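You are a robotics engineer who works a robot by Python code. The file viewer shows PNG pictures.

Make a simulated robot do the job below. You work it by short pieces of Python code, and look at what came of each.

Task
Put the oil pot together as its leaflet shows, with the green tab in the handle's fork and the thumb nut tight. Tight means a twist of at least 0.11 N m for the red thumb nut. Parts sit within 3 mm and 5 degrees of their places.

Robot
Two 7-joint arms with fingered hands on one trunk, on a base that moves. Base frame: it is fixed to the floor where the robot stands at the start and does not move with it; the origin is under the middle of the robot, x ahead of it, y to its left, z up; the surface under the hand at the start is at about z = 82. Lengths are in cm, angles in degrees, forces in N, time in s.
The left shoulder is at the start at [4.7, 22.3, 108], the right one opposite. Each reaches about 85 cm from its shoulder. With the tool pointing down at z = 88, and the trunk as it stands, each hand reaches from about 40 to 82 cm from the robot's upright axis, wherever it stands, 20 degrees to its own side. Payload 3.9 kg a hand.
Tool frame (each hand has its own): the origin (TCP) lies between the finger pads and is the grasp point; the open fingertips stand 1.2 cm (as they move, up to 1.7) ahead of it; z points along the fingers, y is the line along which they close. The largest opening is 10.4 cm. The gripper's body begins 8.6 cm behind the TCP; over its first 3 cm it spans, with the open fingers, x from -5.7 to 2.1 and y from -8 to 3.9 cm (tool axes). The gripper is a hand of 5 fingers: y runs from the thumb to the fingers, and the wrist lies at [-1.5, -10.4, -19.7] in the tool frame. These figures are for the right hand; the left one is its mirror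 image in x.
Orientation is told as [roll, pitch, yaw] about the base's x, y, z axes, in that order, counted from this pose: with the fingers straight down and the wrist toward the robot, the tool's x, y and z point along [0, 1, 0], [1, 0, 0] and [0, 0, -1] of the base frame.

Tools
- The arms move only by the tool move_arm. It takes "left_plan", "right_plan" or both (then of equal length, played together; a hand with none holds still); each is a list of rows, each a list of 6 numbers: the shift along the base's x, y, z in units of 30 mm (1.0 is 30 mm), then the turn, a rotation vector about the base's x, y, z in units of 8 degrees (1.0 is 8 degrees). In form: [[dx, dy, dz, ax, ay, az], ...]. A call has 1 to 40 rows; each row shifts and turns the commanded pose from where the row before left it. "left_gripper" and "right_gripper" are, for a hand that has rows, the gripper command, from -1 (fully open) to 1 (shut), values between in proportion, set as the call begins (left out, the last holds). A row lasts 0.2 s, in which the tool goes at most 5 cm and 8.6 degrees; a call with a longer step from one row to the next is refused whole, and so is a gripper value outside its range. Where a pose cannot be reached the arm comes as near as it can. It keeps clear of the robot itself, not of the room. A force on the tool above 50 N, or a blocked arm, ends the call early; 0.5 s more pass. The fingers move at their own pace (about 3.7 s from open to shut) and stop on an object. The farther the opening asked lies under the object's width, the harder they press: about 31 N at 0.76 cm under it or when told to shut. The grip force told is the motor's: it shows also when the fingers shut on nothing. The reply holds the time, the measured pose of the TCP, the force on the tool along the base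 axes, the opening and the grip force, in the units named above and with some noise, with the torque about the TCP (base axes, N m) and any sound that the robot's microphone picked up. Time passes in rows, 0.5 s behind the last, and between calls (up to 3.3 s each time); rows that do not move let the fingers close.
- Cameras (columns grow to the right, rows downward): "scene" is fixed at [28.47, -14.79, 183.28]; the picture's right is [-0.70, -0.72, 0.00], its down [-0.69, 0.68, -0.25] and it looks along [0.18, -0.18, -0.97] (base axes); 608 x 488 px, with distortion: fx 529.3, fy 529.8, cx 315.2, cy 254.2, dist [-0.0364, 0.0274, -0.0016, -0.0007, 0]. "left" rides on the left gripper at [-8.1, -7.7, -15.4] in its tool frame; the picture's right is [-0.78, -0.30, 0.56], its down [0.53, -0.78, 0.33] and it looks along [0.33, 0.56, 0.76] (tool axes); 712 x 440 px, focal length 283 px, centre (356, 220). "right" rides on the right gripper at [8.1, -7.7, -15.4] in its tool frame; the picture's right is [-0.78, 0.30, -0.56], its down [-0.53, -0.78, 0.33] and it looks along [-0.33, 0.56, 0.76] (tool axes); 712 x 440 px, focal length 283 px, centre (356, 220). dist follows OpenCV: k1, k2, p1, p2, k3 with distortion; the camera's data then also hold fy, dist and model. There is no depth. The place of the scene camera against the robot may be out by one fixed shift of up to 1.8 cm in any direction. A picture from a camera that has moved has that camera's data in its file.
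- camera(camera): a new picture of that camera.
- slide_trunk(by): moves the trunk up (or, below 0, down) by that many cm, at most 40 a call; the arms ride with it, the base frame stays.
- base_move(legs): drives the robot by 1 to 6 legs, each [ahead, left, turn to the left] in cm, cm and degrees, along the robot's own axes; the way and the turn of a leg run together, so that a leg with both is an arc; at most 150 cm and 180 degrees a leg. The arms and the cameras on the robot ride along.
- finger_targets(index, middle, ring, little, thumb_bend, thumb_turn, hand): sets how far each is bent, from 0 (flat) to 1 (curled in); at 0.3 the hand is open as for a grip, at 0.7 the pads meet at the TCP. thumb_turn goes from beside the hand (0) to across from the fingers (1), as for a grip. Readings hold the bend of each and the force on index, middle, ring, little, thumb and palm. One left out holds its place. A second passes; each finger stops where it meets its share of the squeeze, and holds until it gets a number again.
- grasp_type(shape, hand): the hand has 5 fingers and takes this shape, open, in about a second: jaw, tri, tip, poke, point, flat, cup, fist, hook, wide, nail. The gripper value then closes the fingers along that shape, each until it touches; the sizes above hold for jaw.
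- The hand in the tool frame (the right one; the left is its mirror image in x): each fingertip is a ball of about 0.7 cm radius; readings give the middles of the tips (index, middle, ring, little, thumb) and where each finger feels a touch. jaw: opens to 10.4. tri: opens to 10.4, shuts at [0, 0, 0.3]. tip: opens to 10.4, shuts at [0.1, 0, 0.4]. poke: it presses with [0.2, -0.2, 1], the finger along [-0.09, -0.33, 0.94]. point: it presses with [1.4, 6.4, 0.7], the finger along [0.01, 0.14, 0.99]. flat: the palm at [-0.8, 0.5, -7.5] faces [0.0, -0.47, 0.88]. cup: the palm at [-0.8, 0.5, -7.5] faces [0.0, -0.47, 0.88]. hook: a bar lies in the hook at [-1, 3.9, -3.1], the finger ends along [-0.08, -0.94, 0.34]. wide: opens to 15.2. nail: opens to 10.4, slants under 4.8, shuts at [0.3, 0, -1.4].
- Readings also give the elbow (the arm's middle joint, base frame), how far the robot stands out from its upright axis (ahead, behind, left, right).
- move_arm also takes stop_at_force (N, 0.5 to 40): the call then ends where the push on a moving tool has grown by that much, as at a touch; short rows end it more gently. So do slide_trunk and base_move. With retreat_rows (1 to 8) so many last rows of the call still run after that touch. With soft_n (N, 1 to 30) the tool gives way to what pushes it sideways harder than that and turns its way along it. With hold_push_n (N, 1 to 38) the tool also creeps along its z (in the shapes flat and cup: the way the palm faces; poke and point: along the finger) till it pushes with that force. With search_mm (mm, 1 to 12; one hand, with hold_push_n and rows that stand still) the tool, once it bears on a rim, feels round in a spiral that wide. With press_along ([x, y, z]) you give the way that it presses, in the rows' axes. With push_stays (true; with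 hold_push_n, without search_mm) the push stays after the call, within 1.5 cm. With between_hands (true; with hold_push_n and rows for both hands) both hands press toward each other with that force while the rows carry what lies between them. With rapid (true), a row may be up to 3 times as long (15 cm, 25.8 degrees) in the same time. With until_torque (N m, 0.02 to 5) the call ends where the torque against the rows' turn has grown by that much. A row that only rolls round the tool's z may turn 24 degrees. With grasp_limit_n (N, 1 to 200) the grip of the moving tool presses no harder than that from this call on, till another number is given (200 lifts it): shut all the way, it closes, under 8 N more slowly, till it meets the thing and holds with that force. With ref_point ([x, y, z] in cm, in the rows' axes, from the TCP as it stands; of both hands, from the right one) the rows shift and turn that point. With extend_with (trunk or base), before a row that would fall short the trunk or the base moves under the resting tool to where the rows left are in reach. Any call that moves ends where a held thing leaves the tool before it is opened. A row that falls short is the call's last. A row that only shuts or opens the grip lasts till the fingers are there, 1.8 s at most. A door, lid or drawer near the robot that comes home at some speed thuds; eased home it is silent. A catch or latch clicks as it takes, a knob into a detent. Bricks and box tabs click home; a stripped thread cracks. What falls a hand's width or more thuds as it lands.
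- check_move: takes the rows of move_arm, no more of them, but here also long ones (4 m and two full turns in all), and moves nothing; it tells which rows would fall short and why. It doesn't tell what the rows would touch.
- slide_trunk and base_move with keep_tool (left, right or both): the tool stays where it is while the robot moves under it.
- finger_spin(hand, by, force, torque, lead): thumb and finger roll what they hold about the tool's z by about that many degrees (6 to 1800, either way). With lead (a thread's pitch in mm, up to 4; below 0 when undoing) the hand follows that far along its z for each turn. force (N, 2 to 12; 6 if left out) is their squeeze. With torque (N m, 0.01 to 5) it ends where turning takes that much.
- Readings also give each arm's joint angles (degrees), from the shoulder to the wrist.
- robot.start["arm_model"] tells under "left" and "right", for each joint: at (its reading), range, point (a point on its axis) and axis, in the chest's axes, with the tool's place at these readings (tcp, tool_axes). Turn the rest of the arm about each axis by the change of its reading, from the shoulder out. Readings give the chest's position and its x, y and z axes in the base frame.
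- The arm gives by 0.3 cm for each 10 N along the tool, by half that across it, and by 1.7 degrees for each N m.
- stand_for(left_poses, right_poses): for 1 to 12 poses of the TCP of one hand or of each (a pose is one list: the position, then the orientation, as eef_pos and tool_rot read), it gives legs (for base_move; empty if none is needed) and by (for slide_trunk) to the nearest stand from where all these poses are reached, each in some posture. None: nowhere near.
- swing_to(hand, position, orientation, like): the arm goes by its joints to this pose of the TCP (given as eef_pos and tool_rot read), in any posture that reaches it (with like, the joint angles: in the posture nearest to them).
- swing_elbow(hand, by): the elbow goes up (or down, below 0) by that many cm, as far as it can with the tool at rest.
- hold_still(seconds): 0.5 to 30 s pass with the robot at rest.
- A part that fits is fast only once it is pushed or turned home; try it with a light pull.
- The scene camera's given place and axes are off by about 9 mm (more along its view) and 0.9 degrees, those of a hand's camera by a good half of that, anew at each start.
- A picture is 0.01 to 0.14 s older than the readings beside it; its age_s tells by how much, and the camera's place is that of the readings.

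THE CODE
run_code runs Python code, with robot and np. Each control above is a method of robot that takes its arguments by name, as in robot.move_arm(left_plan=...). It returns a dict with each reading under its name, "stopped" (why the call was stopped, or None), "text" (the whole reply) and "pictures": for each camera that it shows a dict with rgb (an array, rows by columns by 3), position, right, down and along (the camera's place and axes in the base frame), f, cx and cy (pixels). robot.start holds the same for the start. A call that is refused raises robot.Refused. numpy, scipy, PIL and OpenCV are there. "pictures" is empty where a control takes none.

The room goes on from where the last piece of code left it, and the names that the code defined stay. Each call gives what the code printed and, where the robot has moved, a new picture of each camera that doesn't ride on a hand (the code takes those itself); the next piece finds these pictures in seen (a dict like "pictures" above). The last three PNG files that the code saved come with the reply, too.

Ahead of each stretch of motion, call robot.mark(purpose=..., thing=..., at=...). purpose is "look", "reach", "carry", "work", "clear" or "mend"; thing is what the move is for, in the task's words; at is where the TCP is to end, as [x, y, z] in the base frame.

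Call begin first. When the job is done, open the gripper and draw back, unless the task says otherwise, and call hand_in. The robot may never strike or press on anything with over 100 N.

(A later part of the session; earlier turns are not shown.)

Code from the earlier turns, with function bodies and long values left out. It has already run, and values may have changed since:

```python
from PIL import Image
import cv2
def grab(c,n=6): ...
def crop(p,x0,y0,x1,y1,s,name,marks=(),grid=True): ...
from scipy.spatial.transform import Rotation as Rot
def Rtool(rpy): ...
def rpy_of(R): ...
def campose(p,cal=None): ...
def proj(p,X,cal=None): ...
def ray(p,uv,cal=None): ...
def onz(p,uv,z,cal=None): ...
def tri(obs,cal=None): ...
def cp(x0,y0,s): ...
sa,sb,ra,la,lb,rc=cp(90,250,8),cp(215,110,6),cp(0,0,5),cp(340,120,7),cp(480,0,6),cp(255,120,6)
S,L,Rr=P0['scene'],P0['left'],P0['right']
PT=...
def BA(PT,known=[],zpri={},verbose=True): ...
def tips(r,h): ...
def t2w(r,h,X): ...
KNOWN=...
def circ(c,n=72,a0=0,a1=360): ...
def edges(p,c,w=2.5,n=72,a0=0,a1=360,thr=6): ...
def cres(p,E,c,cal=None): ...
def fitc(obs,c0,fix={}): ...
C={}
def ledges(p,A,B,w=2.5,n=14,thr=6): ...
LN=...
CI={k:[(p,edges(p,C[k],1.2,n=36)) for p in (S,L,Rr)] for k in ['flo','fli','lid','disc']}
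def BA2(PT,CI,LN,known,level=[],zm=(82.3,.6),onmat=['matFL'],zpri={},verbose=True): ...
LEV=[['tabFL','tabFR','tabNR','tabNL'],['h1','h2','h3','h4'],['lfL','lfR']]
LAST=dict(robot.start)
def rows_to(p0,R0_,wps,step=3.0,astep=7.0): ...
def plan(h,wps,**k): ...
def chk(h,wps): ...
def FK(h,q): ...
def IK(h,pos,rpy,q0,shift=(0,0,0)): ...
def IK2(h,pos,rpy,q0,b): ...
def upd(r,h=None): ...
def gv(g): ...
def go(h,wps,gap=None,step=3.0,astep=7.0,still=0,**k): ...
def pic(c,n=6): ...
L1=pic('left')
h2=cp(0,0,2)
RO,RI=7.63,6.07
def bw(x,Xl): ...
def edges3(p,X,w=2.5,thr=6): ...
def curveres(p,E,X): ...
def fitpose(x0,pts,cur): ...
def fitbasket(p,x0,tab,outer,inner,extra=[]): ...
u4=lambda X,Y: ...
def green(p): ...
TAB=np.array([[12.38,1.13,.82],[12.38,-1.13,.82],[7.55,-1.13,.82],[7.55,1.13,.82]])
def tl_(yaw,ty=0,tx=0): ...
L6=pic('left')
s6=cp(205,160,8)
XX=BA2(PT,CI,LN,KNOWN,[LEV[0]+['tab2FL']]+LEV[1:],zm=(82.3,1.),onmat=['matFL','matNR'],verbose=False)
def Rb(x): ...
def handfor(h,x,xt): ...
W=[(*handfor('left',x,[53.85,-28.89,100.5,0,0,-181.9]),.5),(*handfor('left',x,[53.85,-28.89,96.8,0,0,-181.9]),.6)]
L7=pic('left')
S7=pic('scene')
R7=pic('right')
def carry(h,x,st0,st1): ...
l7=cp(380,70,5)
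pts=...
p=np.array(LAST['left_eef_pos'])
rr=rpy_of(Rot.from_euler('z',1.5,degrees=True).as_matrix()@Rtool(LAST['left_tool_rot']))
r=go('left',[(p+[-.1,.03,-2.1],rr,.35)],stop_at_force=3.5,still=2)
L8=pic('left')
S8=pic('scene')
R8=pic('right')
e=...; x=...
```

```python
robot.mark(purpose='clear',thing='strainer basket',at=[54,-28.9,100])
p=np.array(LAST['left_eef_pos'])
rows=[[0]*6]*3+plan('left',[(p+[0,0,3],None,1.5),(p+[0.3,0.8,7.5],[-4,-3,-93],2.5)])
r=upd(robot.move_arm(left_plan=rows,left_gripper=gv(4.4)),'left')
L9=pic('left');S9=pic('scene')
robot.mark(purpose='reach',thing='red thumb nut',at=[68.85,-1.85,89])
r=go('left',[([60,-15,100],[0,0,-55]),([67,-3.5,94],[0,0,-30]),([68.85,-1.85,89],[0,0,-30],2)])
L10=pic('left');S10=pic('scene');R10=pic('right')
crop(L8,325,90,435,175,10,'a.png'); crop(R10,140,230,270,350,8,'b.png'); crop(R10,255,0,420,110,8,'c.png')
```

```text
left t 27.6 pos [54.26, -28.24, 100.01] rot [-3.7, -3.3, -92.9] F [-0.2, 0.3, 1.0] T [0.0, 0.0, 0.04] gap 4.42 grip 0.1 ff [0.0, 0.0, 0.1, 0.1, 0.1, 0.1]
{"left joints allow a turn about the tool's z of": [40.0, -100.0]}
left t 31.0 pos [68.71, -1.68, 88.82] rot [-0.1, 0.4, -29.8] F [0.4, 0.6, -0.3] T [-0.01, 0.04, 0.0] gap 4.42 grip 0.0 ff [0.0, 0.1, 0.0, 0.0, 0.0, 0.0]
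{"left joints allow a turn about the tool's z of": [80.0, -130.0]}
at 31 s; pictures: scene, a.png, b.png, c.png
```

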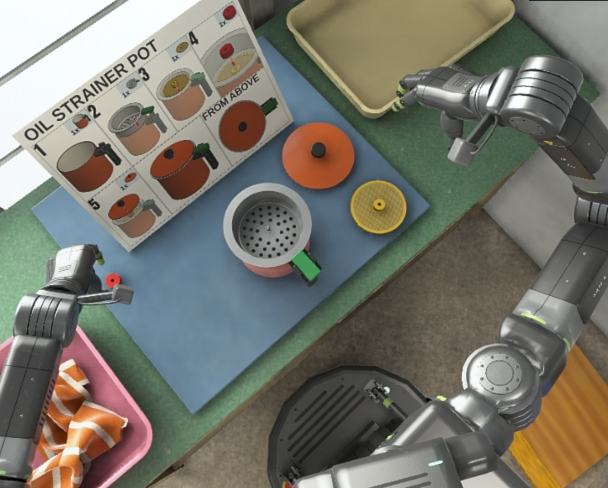

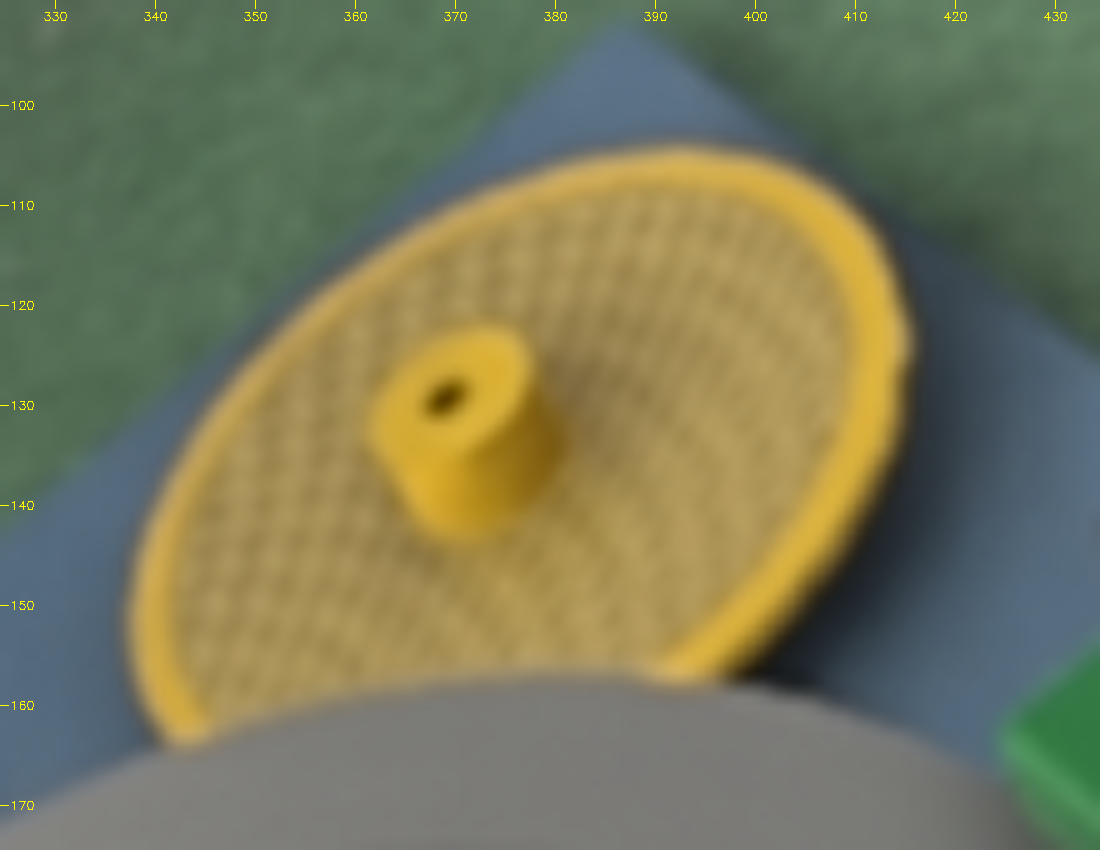

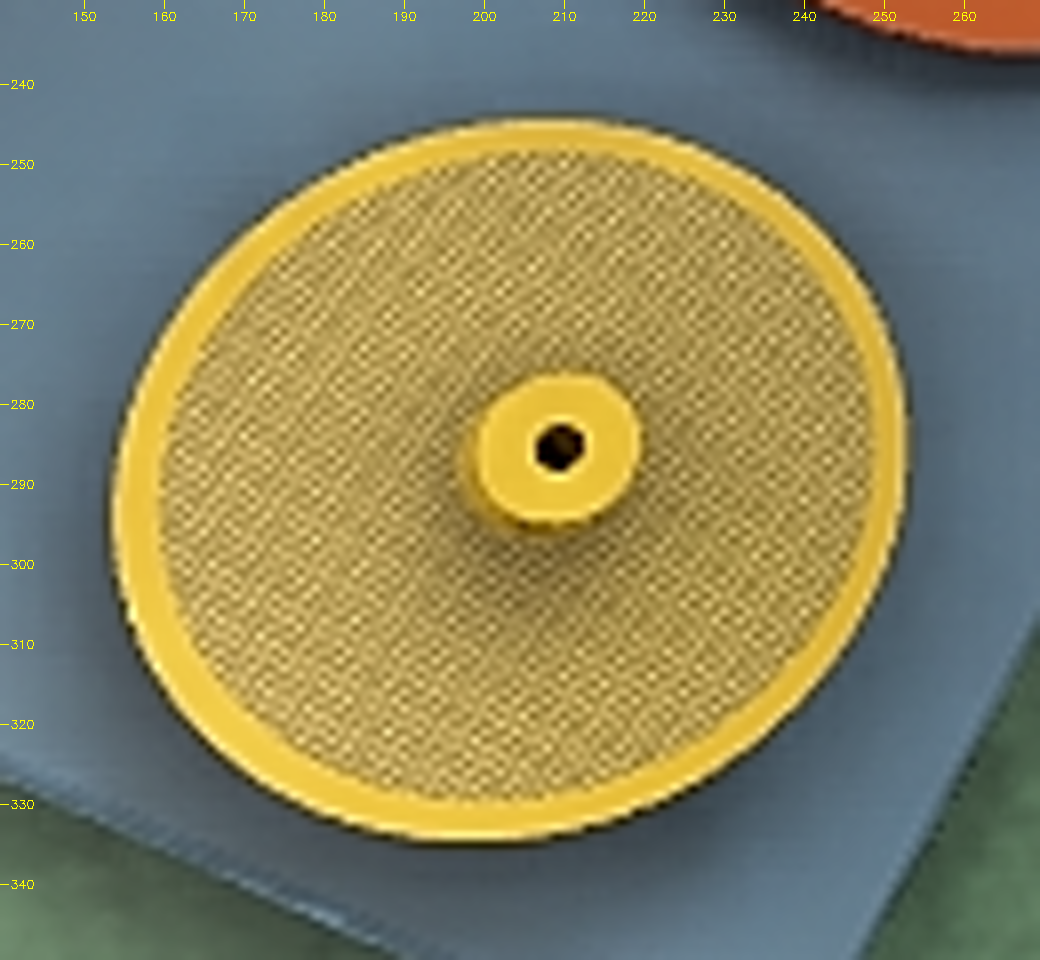

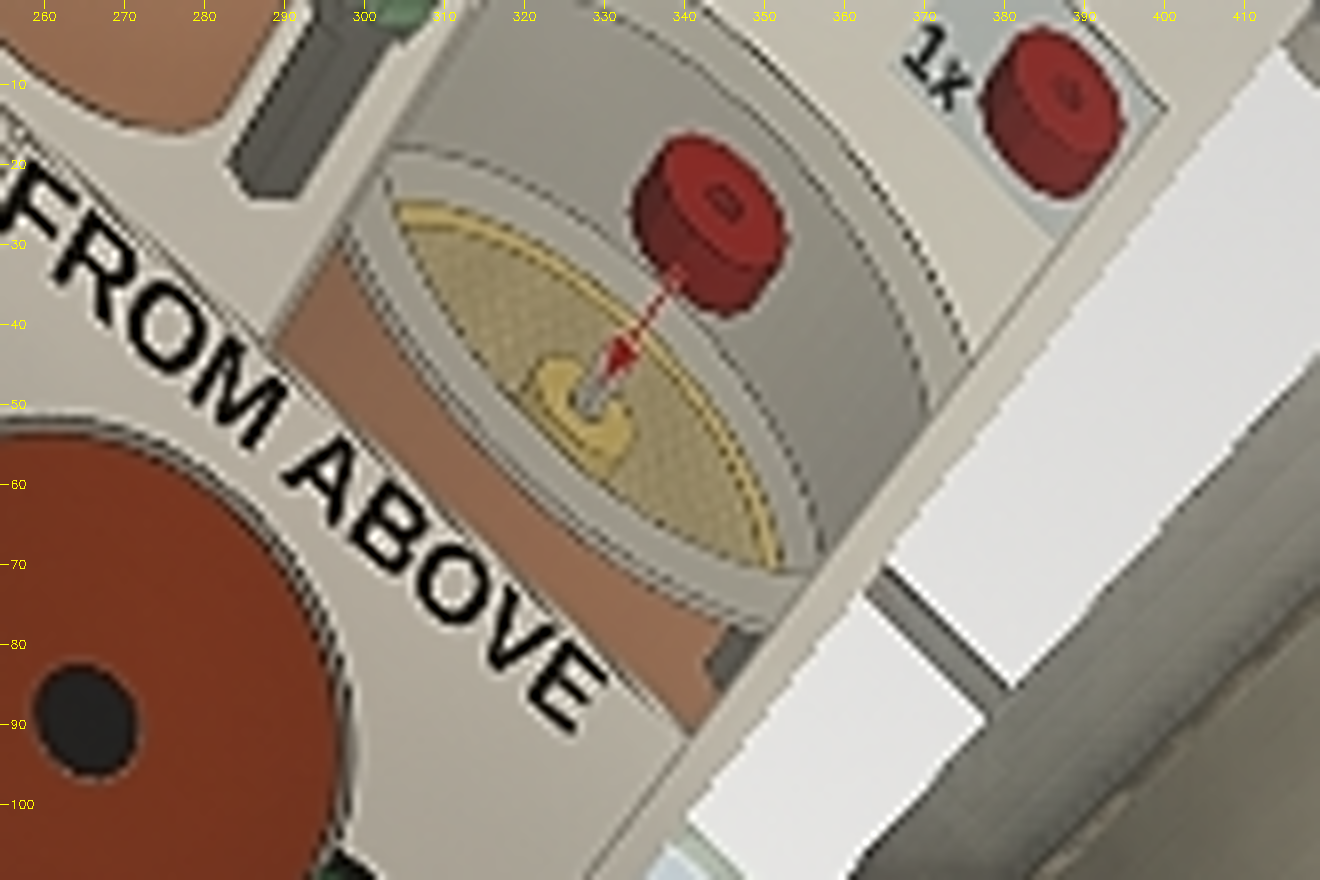

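```python
crop(R10,0,0,200,170,6,'a.png'); crop(L9,330,180,530,400,5,'b.png'); 
a=cv2.resize(S10['rgb'][175:295,215:335],None,fx=8,fy=8,interpolation=cv2.INTER_CUBIC)
b=cv2.resize(L10['rgb'][220:340,320:440],None,fx=8,fy=8,interpolation=cv2.INTER_CUBIC)
Image.fromarray(np.hstack([a,b])).save('c.png')
print(proj(L10,XX['nut']))
```

```text
[[384.88968844 279.29807725]]
at 31 s; pictures: a.png, b.png, c.png
```

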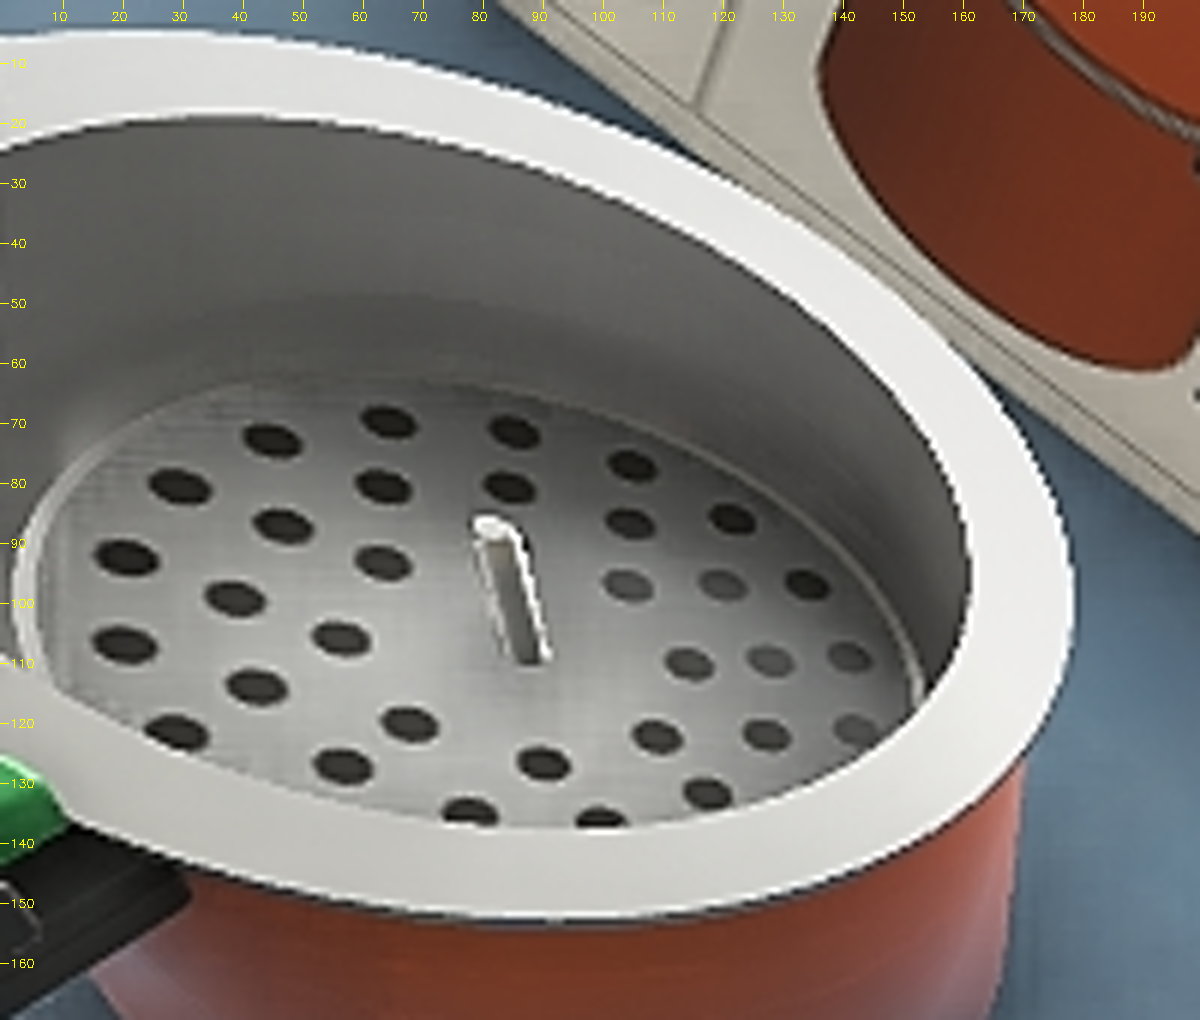

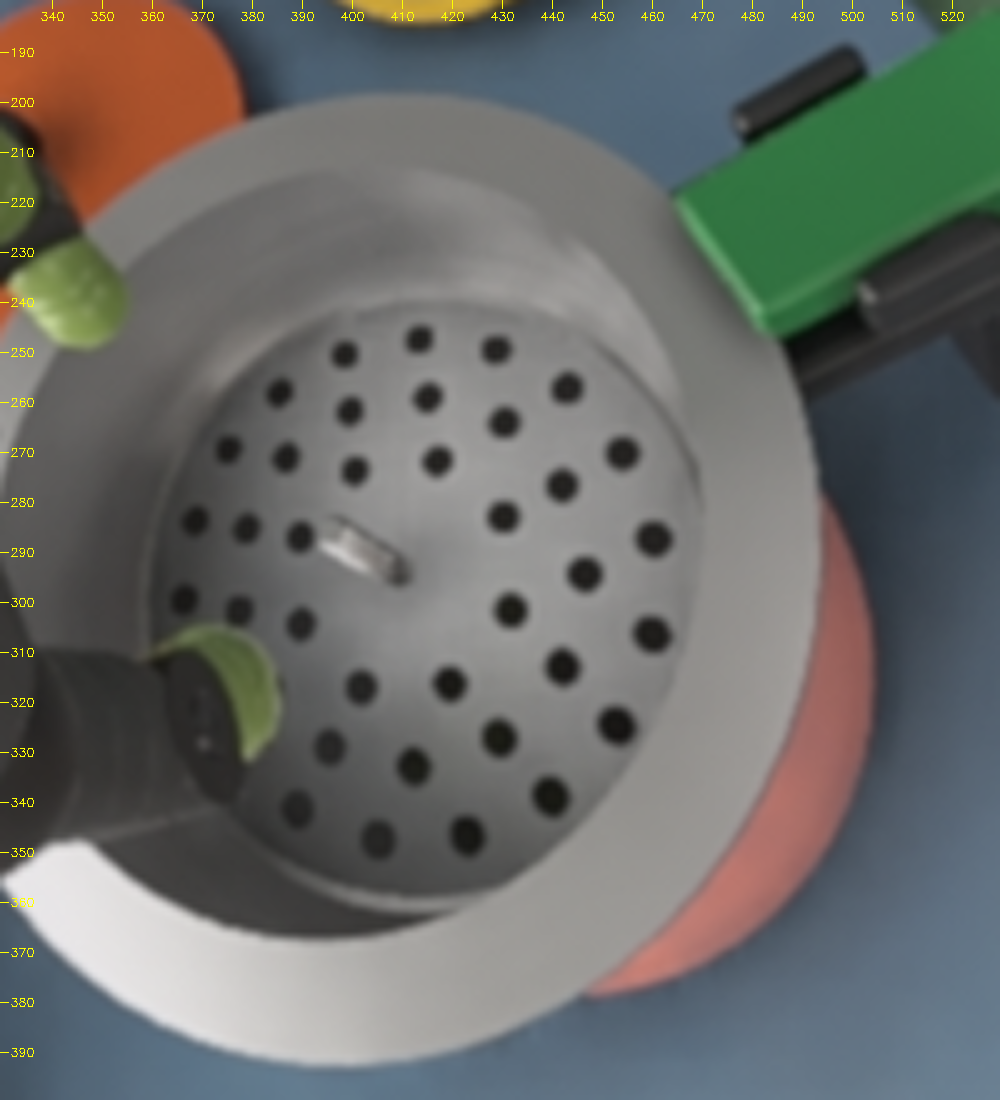

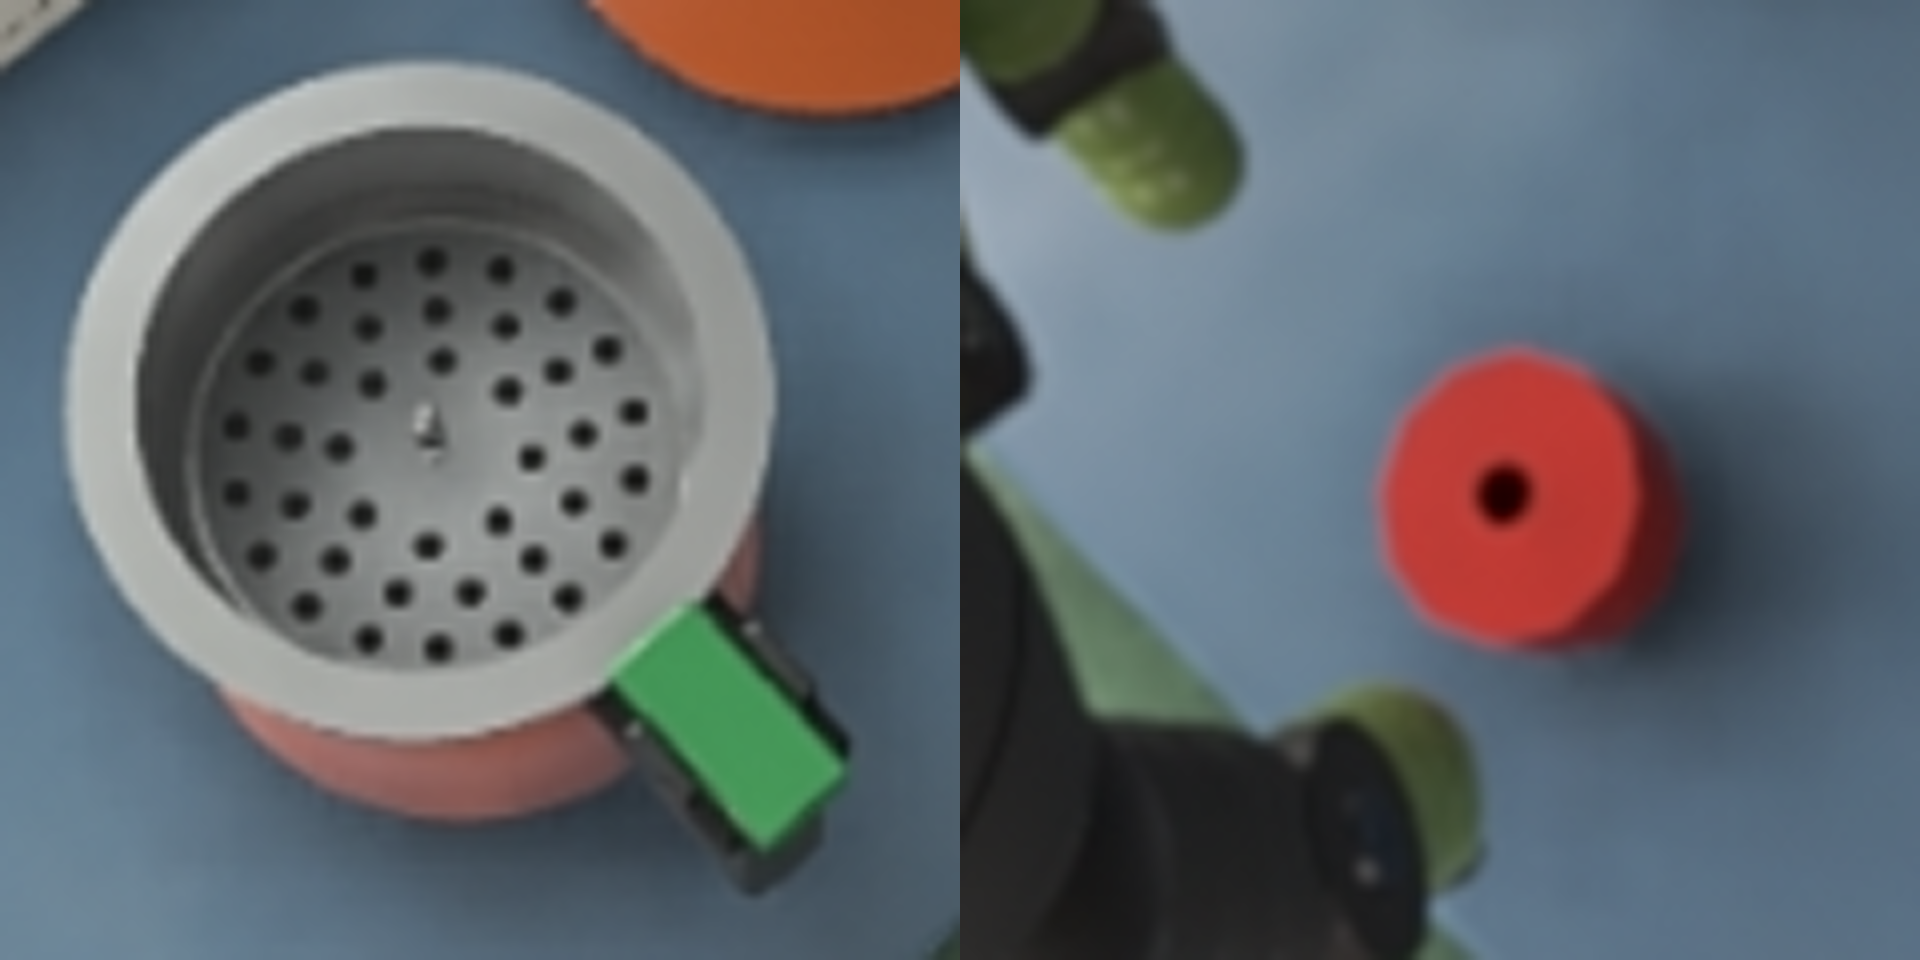

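```python
r10=cp(0,0,6); l9=cp(330,180,5); s10=cp(215,175,8); l10=cp(200,220,8)
for p in (L9,L10,L8,L1): p['sig']=.8
PT['nut'].append((L10,l10(1504,493)))
PT['hub'].append((L8,cp(325,90,10)(446,398)))
PT['post2']=[(R10,r10(491,526)),(L9,l9(330,531)),(S10,s10(424,412))]
PT['ho1']=[(R10,r10(543,763)),(L9,l9(356,471)),(S10,s10(508,390))]
PT['ho2']=[(R10,r10(383,563)),(L9,l9(511,610)),(S10,s10(428,546))]
for k in ('post2','ho1','ho2'): print(k,tri(PT[k]))
del PT['ho1'],PT['ho2']
C['flo3']=np.array([53.82,-28.85,94.93,7.63])
CI['flo3']=[(p,edges(p,C['flo3'],3,n=40)) for p in (R10,L9,S10)]
XX=BA2(PT,CI,LN,KNOWN,[LEV[0]+['tab2FL']]+LEV[1:],zm=(82.3,1.),onmat=['matFL','matNR'])
print(onz(S10,[s10(*u) for u in [(442,360),(508,390),(532,457),(498,521),(428,546),(363,514),(339,447),(372,384)]],90.5).mean(0))
print(onz(R10,[r10(*u) for u in [(383,563),(341,637),(409,724),(543,763),(657,736),(689,663),(627,585)]],90.5))
print(onz(L9,[l9(*u) for u in [(356,471),(437,461),(504,517),(511,610),(450,684),(361,688),(301,624),(301,537)]],90.5).mean(0))
```

```text
post2 (array([ 53.88926728, -28.80902771,  93.60510711]), [array([-1.5,  0.7]), array([-1.7,  0.5]), array([ 0.2, -0. ])])
ho1 (array([ 53.18982918, -30.64783981,  90.98119926]), [array([ 8.8, -4.9]), array([ 3.3, -1.2]), array([1.1, 3. ])])
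ho2 (array([ 52.54796893, -27.1464029 ,  91.54722069]), [array([-10.8,   4.7]), array([-7.1,  0.1]), array([-1.2, -1.8])])
{'scene': array([ 0.45, -0.58,  1.43, -0.62,  0.12, -0.69]), 'left': array([-0.18,  0.02, -0.07,  0.3 ,  0.44, -0.47]), 'right': array([-0.2 ,  0.02,  0.86,  0.17,  0.2 , -0.09])} 82.672858663712 zmat 83.16127934268712
nut [68.74 -1.75 84.59] [[-0.0, 0.1], [0.0, -0.0], [-0.1, 0.5], [-0.4, -0.5]]
tabFL [62.9  -9.21 88.69] [[-0.0, 0.2], [0.0, 0.0], [0.1, -0.0]]
tabFR [ 62.23 -11.35  88.68] [[-0.1, 0.1], [0.2, -0.0], [-0.0, -0.1]]
tabNR [57.48 -9.88 88.7 ] [[-0.0, 0.2], [-0.1, 0.4], [0.3, 0.0]]
tabNL [58.15 -7.79 88.68] [[-0.0, 0.1], [0.6, 0.1], [0.1, -0.3]]
post [50.71 -6.52 86.51] [[0.1, 0.2], [0.1, 0.6], [0.2, -0.3]]
h1 [ 46.85 -26.93  94.18] [[-0.4, 0.4], [0.6, -0.0], [0.1, -0.2]]
h2 [ 46.73 -30.39  94.24] [[-0.0, -0.2], [-0.4, 0.3], [0.1, 0.6]]
h3 [ 42.06 -30.29  94.2 ] [[0.1, 0.2], [0.1, 1.0], [0.4, -0.4]]
h4 [ 42.15 -26.65  94.17] [[-0.2, 1.2], [0.4, -0.3], [-0.0, -0.2]]
hub [ 44.59 -48.27  86.21] [[-0.1, 0.1], [0.0, 0.0], [0.4, -0.3], [0.3, 0.1], [0.8, -0.9]]
knob [ 60.51 -47.35  87.19] [[-0.1, 0.1], [0.1, 0.3], [0.5, -0.2]]
lfR [ 69.67 -49.2   83.7 ] [[0.2, 0.1], [-0.5, -1.0], [-0.2, 0.4]]
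lfRi [ 69.98 -48.32  84.57] [[-0.5, 0.4], [0.0, -0.2], [0.1, -0.1], [0.0, 0.4]]
lfL [71.18 -7.56 83.71] [[0.0, -0.1], [-0.4, 0.1], [0.0, -0.1], [0.5, 1.0]]
lfknob [ 73.19 -39.26  89.42] [[-0.2, 0.3], [0.0, -0.1], [0.1, -0.2], [0.0, 0.2]]
matFL [91.77  1.11 83.16] [[0.0, -0.1], [-0.1, 0.1]]
lfTL [ 86.35  -8.15 109.53] [[0.2, -0.3], [-0.5, 0.3]]
matNR [ 37.93 -56.36  83.15] [[-0.1, -0.5], [0.3, -0.8], [0.7, -0.3]]
tab2FL [ 63.23 -16.12  88.69] [[0.3, 0.0], [-0.2, 0.5]]
post2 [ 53.92 -28.8   93.56] [[-0.2, 0.1], [-0.4, 0.2], [0.0, -0.3]]
flo [50.66 -6.59 88.    7.64] [np.float64(0.11), np.float64(0.14), np.float64(0.09)]
fli [50.72 -6.59 87.87  6.1 ] [np.float64(0.15), np.float64(0.22), np.float64(0.16)]
lid [ 60.54 -47.37  84.4    7.19] [np.float64(0.06), np.float64(0.22), np.float64(0.14), np.float64(0.15)]
disc [ 44.6  -48.28  84.78   5.42] [np.float64(0.17), np.float64(0.33), np.float64(0.16), np.float64(0.15)]
flo2 [ 50.99 -13.51  87.9    7.63] [np.float64(0.1), np.float64(0.11)]
flo3 [ 53.9  -28.8   94.88   7.65] [np.float64(0.17), np.float64(0.22), np.float64(0.19)]
[ 53.88432488 -28.76394434  90.5       ]
[[ 53.96385604 -26.65877162  90.5       ]
 [ 52.43678829 -27.23880299  90.5       ]
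 [ 51.73222825 -28.77372899  90.5       ]
 [ 52.34551891 -30.31809675  90.5       ]
 [ 53.8773448  -30.991272    90.5       ]
 [ 55.43345586 -30.38526434  90.5       ]
 [ 56.09746213 -28.86396578  90.5       ]]
[ 53.83759696 -28.76886393  90.5       ]
at 31 s; pictures: none, as the robot has not moved
```

```python
robot.mark(purpose='reach',thing='yellow mesh disc',at=[44.6,-48.1,86.0])
print(chk('right',[([44.55,-48.15,90],[0,0,22]),([44.55,-48.15,86],None),([45,-47,100],None),([53.9,-28.8,100],[0,0,30]),([53.9,-28.8,91],None)]))
upd(robot.grasp_type(shape='tri',hand='right'),'right')
r=go('right',[([44.5,-48.6,95],[0,0,20],2.2),([44.55,-48.15,90],[0,0,22],1.7)],gap=4.0)
print(r['right_fingertips'],r['right_joint angles'])
R11=pic('right')
crop(R11,0,0,712,440,2,'a.png',[proj(R11,circ(C['disc'])),proj(R11,XX['hub']),proj(R11,tips(r,'right')),proj(R11,circ(C['lid'])),proj(R11,circ(C['flo3']))])
crop(R11,270,210,420,360,7,'b.png',[proj(R11,circ(C['disc'])),proj(R11,XX['hub']),proj(R11,tips(r,'right'))])
```

```text
every row is in reach
right fingertips at the last pose, as now bent (base frame): [[58.6, -25.3, 90.8], [59.5, -26.7, 90.8], [60.3, -28.2, 91.2], [60.9, -29.6, 93.1], [48.7, -31.6, 90.9]]
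right t 31.9 pos [44.23, -54.36, 109.41] rot [0.2, 0.1, 0.0] F [0.5, -0.2, -0.8] T [0.01, -0.01, 0.01] gap 10.24 grip 0.0 ff [0.0, 0.1, 0.0, 0.0, 0.0, 0.0]
right t 34.6 pos [44.35, -48.05, 90.07] rot [0.2, 0.1, 21.8] F [0.4, -1.1, -0.1] T [0.0, -0.01, 0.01] gap 4.04 grip 0.0 ff [0.1, 0.0, 0.0, 0.0, 0.0, 0.0]
{"right joints allow a turn about the tool's z of": [80.0, 0.0]}
[[0.93, 2.65, 0.4], [-0.86, 2.68, 0.49], [-2.51, -0.75, -5.46], [-3.53, -0.79, -6.19], [0.0, -2.84, 0.33]] [49.9, 101.4, -44.2, 128.2, -90.7, 47.6, -168.8]
at 35 s; pictures: scene, a.png, b.png
```

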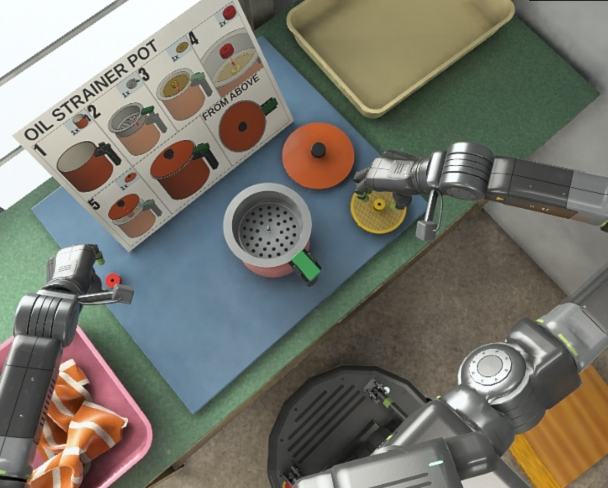

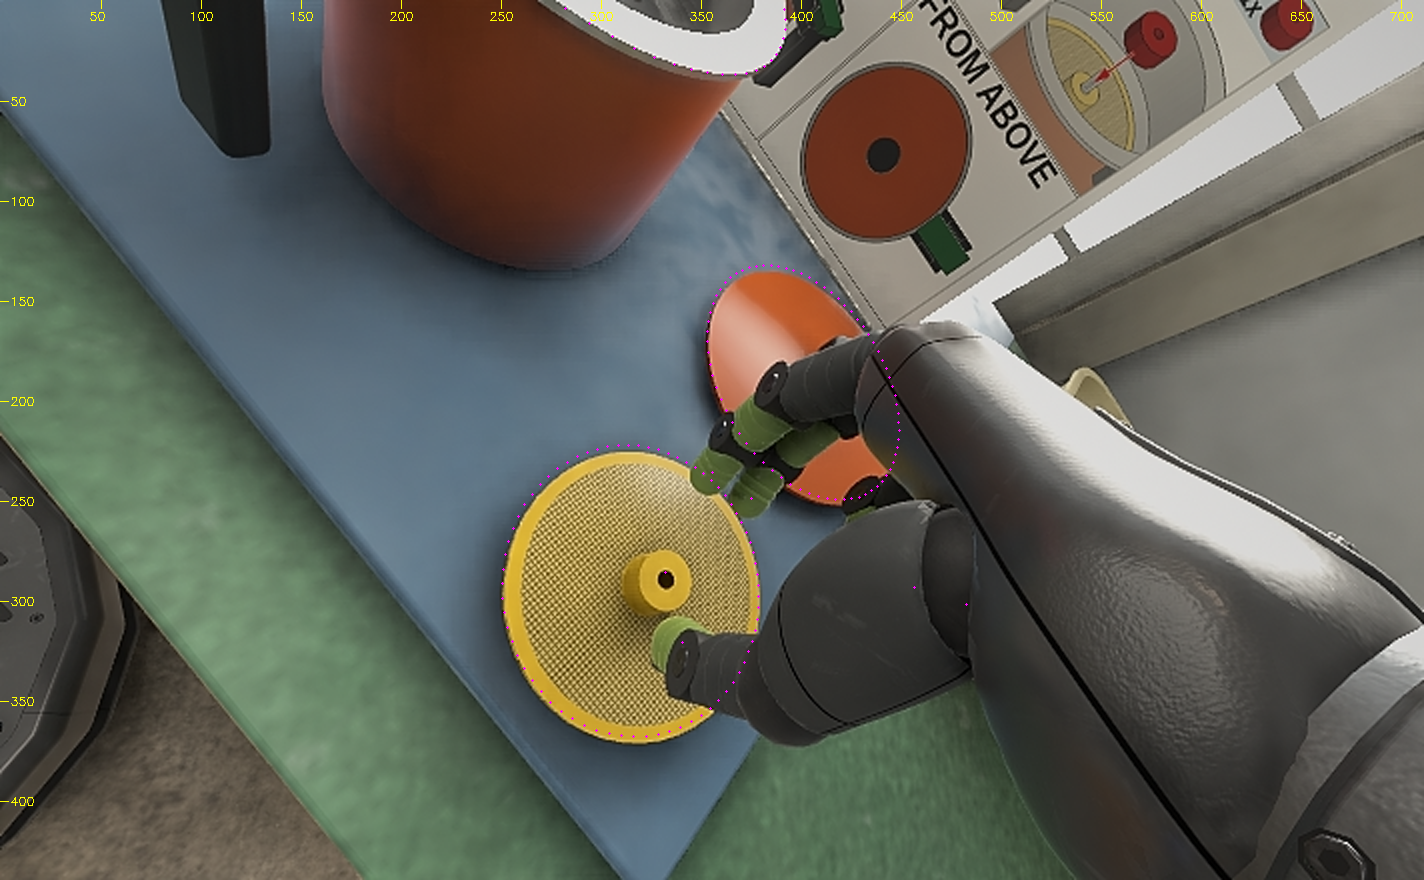

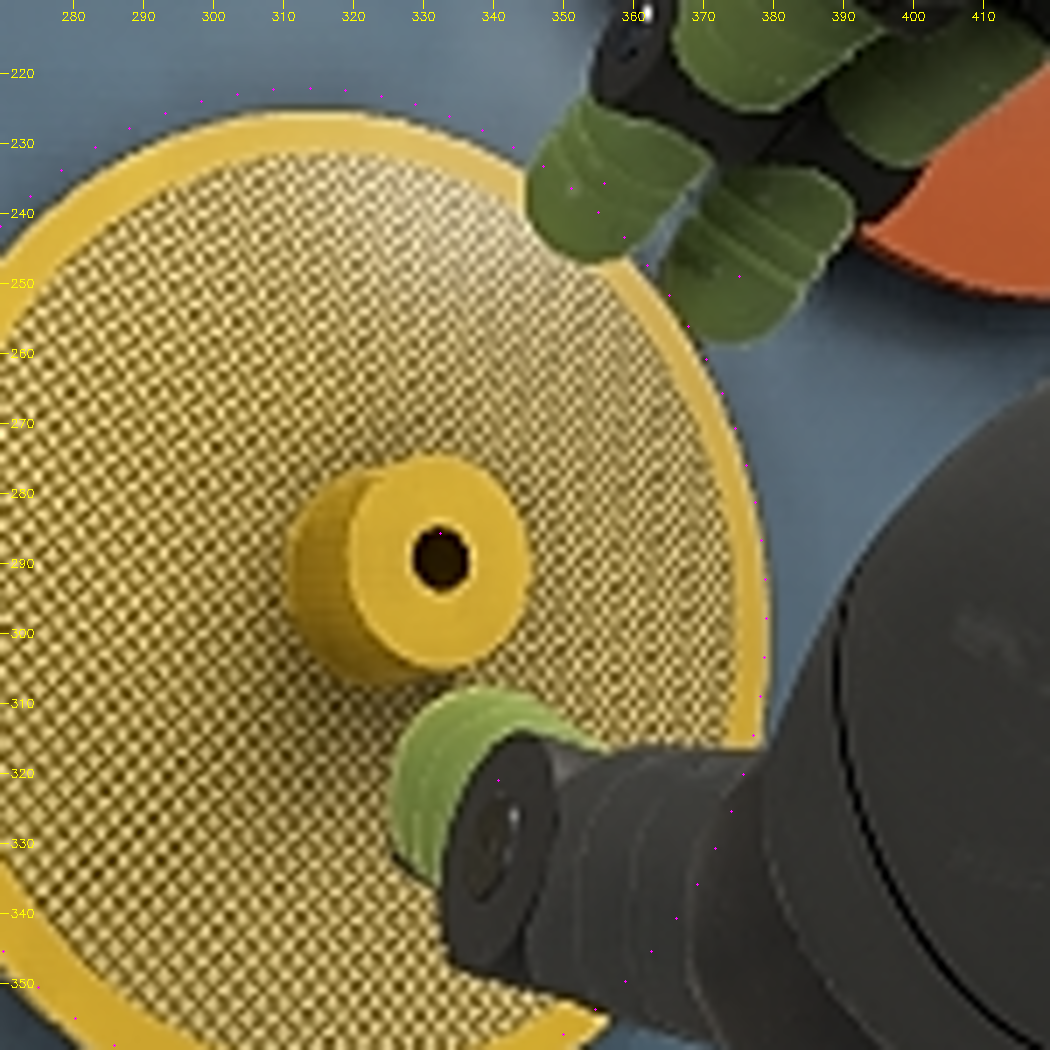

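```python
r11=cp(270,210,7); R11['sig']=.8
PT['hub'].append((R11,r11(441,559))); PT['lfknob'].append((R11,h2(883.5,155)))
CI['disc'].append((R11,edges(R11,C['disc'],5,n=36))); CI['flo3'].append((R11,edges(R11,C['flo3'],3,n=60)))
tp=tips(R11['st'],'right')
KNOWN+=[(R11,r11(593,198),tp[0],1.0),(R11,r11(732,278),tp[1],1.0)]
XX=BA2(PT,CI,LN,KNOWN,[LEV[0]+['tab2FL']]+LEV[1:],zm=(82.3,1.),onmat=['matFL','matNR'])
print(onz(R11,r11(441,559),XX['hub'][2]))
hb=XX['hub']
ct=fitc([(R11,[r11(348,560),r11(440,454),r11(533,560),r11(440,669)])],[*hb,1.1],{2:hb[2]});print(ct)
print(fitc([(R11,[r11(286,580),r11(370,686),r11(320,492)])],[*hb,1.1],{0:ct[0][0],1:ct[0][1],3:ct[0][3]}))
crop(R11,490,0,670,110,8,'a.png')
```

```text
{'scene': array([ 0.36, -0.71,  1.41, -0.69,  0.18, -0.71]), 'left': array([-0.2 , -0.02, -0.03,  0.25,  0.49, -0.46]), 'right': array([-0.17, -0.12,  0.9 , -0.  ,  0.17, -0.21])} 116.37659931200545 zmat 83.09361936884213
nut [68.73 -1.76 84.6 ] [[-0.0, 0.1], [-0.1, -0.1], [-0.0, 0.6], [-0.1, -0.3]]
tabFL [62.94 -9.22 88.56] [[0.0, 0.2], [0.1, 0.1], [0.1, -0.1]]
tabFR [ 62.27 -11.35  88.56] [[-0.1, 0.1], [0.3, -0.0], [0.0, -0.1]]
tabNR [57.52 -9.88 88.58] [[-0.1, 0.2], [-0.1, 0.4], [0.3, 0.0]]
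tabNL [58.19 -7.8  88.55] [[-0.1, 0.1], [0.6, 0.1], [0.1, -0.3]]
post [50.74 -6.53 86.41] [[0.1, 0.2], [0.1, 0.6], [0.2, -0.3]]
h1 [ 46.87 -26.95  94.17] [[-0.4, 0.4], [0.5, -0.2], [0.0, -0.2]]
h2 [ 46.75 -30.41  94.22] [[-0.0, -0.2], [-0.4, 0.1], [0.1, 0.8]]
h3 [ 42.08 -30.31  94.2 ] [[0.0, 0.1], [0.1, 0.8], [0.4, -0.2]]
h4 [ 42.17 -26.66  94.16] [[-0.3, 1.1], [0.3, -0.5], [-0.0, -0.1]]
hub [ 44.6  -48.32  86.16] [[-0.0, 0.1], [0.0, 0.2], [0.6, -0.0], [0.0, 0.1], [0.6, -0.8], [-0.3, -1.9]]
knob [ 60.53 -47.37  87.15] [[-0.1, 0.1], [0.1, 0.3], [0.6, -0.2]]
lfR [ 69.73 -49.27  83.54] [[0.2, 0.1], [-0.5, -0.8], [-0.3, 0.5]]
lfRi [ 69.99 -48.35  84.5 ] [[-0.5, 0.4], [0.0, -0.1], [0.1, -0.1], [0.1, 0.3]]
lfL [71.23 -7.55 83.54] [[-0.0, -0.1], [-0.4, 0.2], [0.0, -0.3], [1.1, 1.8]]
lfknob [ 73.25 -39.31  89.28] [[-0.2, 0.3], [0.1, 0.0], [0.2, -0.1], [0.2, 0.3], [-0.4, -1.6]]
matFL [91.77  1.11 83.09] [[0.1, -0.1], [-0.1, 0.1]]
lfTL [ 86.43  -8.15 109.42] [[0.2, -0.2], [-0.4, 0.2]]
matNR [ 37.93 -56.42  83.08] [[-0.1, -0.4], [0.3, -0.8], [0.5, -0.2]]
tab2FL [ 63.31 -16.09  88.57] [[0.4, 0.2], [-0.5, 0.5]]
post2 [ 53.94 -28.83  93.54] [[-0.2, 0.2], [-0.6, 0.3], [0.1, -0.3]]
flo [50.68 -6.59 87.91  7.65] [np.float64(0.1), np.float64(0.14), np.float64(0.08)]
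fli [50.74 -6.59 87.78  6.11] [np.float64(0.16), np.float64(0.22), np.float64(0.18)]
lid [ 60.55 -47.4   84.35   7.19] [np.float64(0.06), np.float64(0.27), np.float64(0.11), np.float64(0.12)]
disc [ 44.61 -48.34  84.71   5.42] [np.float64(0.15), np.float64(0.33), np.float64(0.22), np.float64(0.25), np.float64(1.25)]
flo2 [ 50.98 -13.47  87.79   7.67] [np.float64(0.1), np.float64(0.13)]
flo3 [ 53.9  -28.82  94.9    7.63] [np.float64(0.31), np.float64(0.22), np.float64(0.13), np.float64(0.57)]
[[ 44.52404434 -48.44014164  86.16019805]]
(array([ 44.53933239, -48.4612444 ,  86.16019805,   1.10377122]), np.float64(0.03214349349105435))
(array([ 44.53933239, -48.4612444 ,  80.37205777,   1.10377122]), np.float64(11.76829560416154))
at 35 s; pictures: a.png
```

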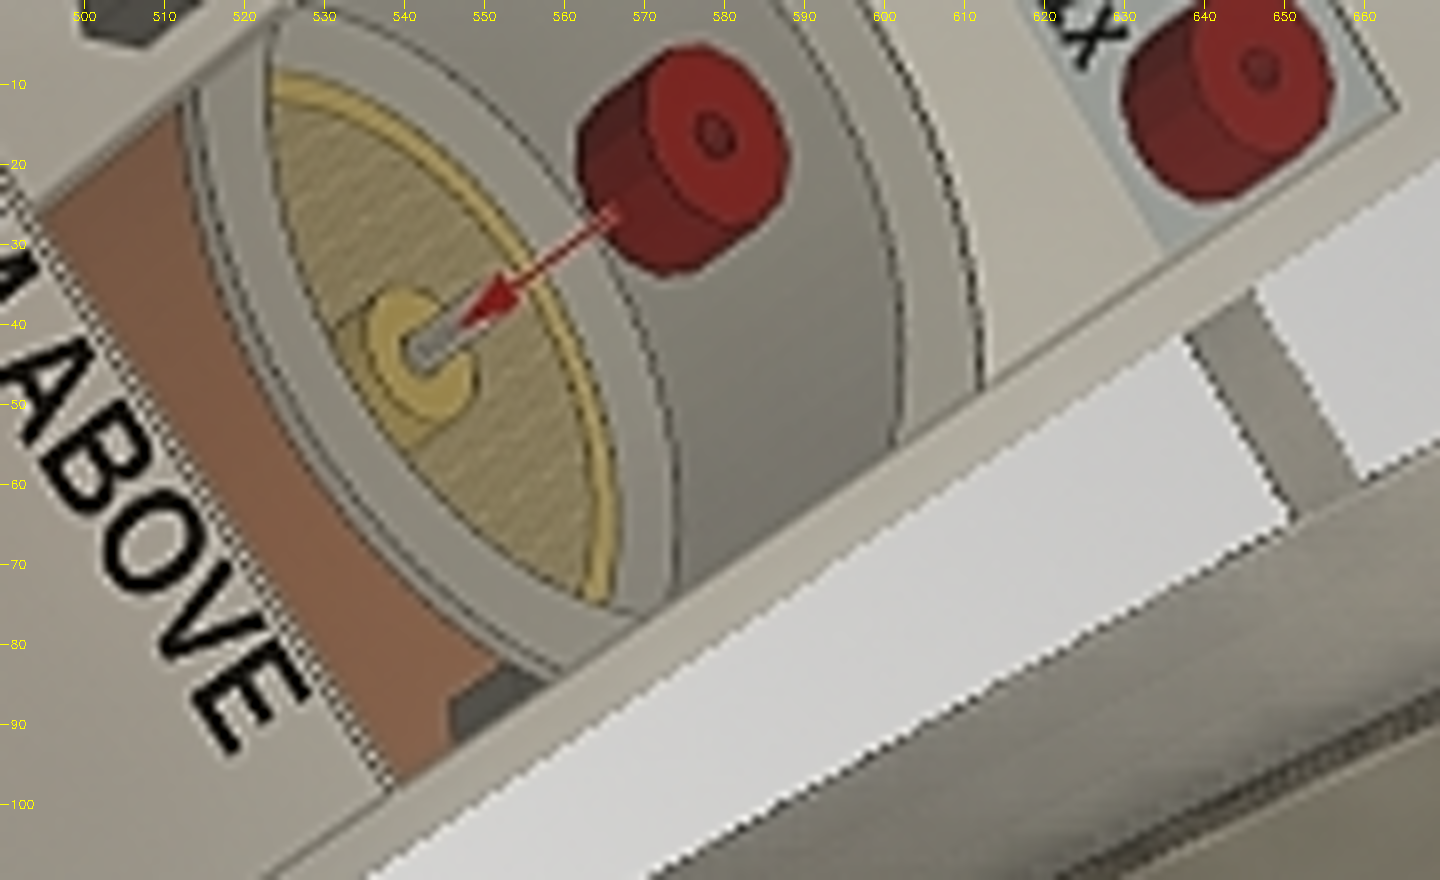

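```python
robot.mark(purpose='reach',thing='yellow mesh disc',at=[44.5,-48.45,86.05])
r=go('right',[([44.5,-48.45,87.6],[0,0,22],1.3),([44.5,-48.45,86.05],None,.6)],gap=3.4)
R12=pic('right')
print(onz(R12,proj(R12,[44.55,-48.43,86.16]),86.16))
crop(R12,270,210,420,360,7,'a.png',[proj(R12,circ([44.55,-48.43,86.16,1.1],24)),proj(R12,[44.55,-48.43,86.16]),proj(R12,tips(r,'right'))])
```

```text
right t 36.7 pos [44.67, -48.54, 86.07] rot [-0.3, 0.0, 22.4] F [-0.1, 0.2, 0.5] T [-0.01, -0.03, 0.01] gap 3.49 grip 0.1 ff [0.1, 0.0, 0.0, 0.1, 0.1, 0.1]
{"right joints allow a turn about the tool's z of": [80.0, 0.0]}
[[ 44.55 -48.43  86.16]]
at 37 s; pictures: scene, a.png
```

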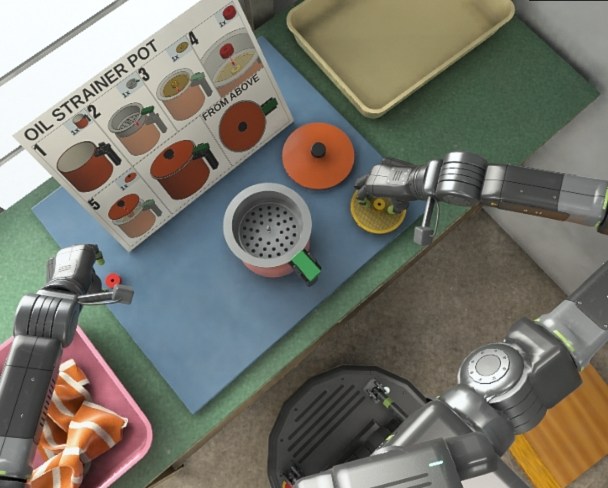

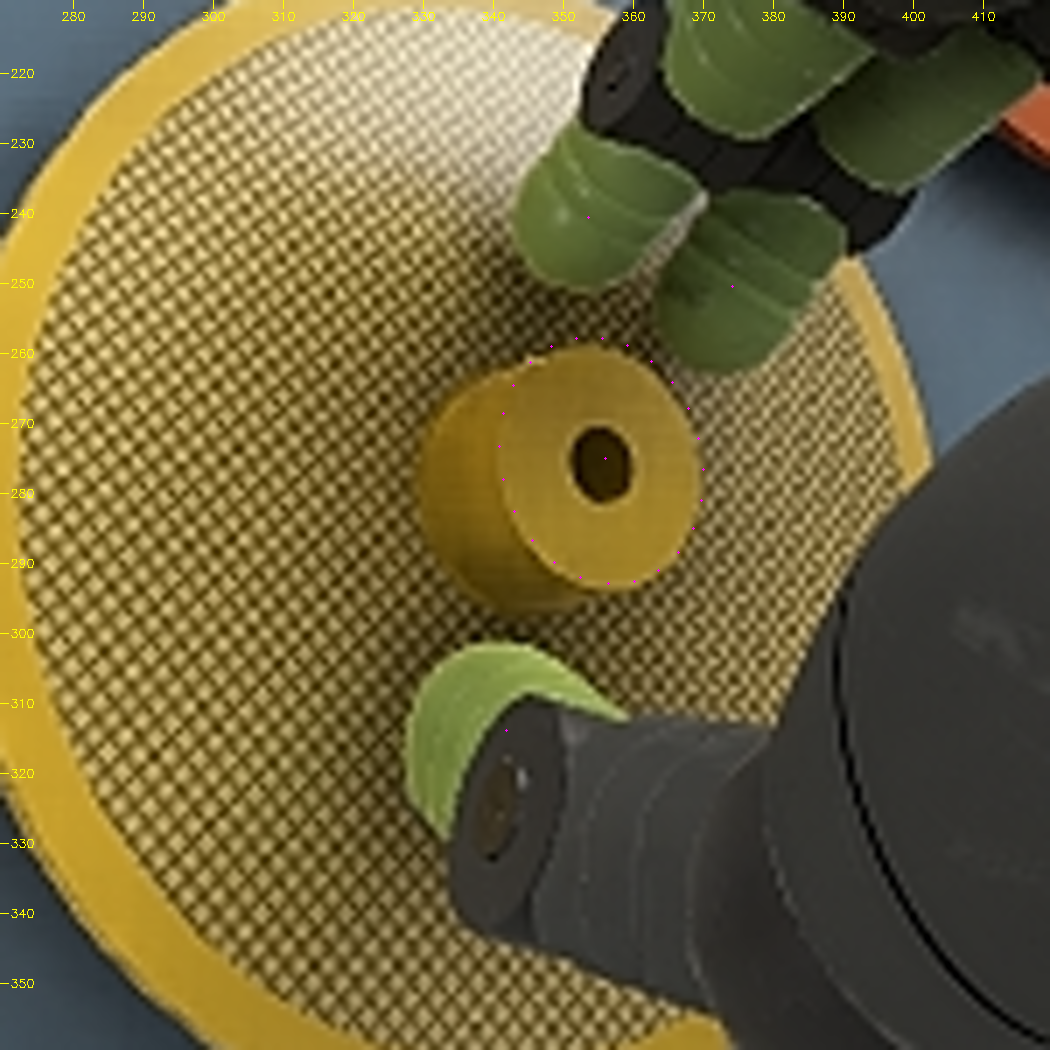

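```python
r=upd(robot.move_arm(right_plan=[[-.05,.03,0,0,0,0],[0]*6,[0]*6,[0]*6],right_gripper=1,grasp_limit_n=14),'right')
print(r['right_fingertips'])
R13=pic('right',3)
robot.mark(purpose='carry',thing='yellow mesh disc',at=[53.9,-28.8,92.3])
if r['right_gripper_force']>8 and r['right_finger_gap']>1.2:
    p=np.array(r['right_eef_pos'])
    r=go('right',[(p+[0,0,1],None,1),(p+[.2,.3,6],[0,0,25],2.2)])
    print(r['right_fingertips'])
R14=pic('right'); S14=pic('scene')
Image.fromarray(np.hstack([cv2.resize(p['rgb'][170:420,200:430],None,fx=4,fy=4,interpolation=cv2.INTER_CUBIC) for p in (R13,R14)])).save('a.png')
```

```text
right t 38.0 pos [44.5, -48.32, 86.23] rot [-0.3, 0.0, 22.4] F [0.4, -0.3, 0.2] T [0.01, 0.03, -0.01] gap 1.33 grip 9.4 ff [1.5, 1.6, 0.1, 0.0, 2.8, 0.0]
{'left_mean force': [-0.18, 0.07, -0.11], 'right_mean force': [-0.11, 0.22, 0.07], 'right_touch': [[0.51, 0.52, 0.34], [-0.65, 0.72, 0.39], None, None, [0.04, -1.29, 0.32]], "right joints allow a turn about the tool's z of": [80.0, 0.0]}
[[0.97, 0.9, 0.44], [-0.88, 1.35, 0.32], [-2.49, -0.73, -5.5], [-3.53, -0.79, -6.19], [0.02, -1.98, 0.29]]
right t 39.4 pos [44.63, -47.8, 91.35] rot [-0.1, 0.0, 23.9] F [0.2, 0.7, 0.9] T [-0.02, -0.02, -0.01] gap 1.41 grip 9.4 ff [3.7, 4.3, 0.1, 0.1, 8.4, 0.0]
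{'right_touch': [[0.57, 0.53, 0.38], [-0.87, 0.79, 0.39], None, None, [0.0, -1.2, 0.15]], 'right hand out of reach, approached as far as the arm can': 'row 4 (row 4: joint 7 at its end (1 is at the shoulder); short by 0.8 cm and 1.0 degrees)', "right joints allow a turn about the tool's z of": [350.0, 0.0]}
[[0.97, 0.9, 0.44], [-0.88, 1.35, 0.32], [-2.51, -0.4, -6.59], [-3.67, -0.43, -7.07], [0.07, -1.74, 0.2]]
at 39 s; pictures: scene, a.png
```

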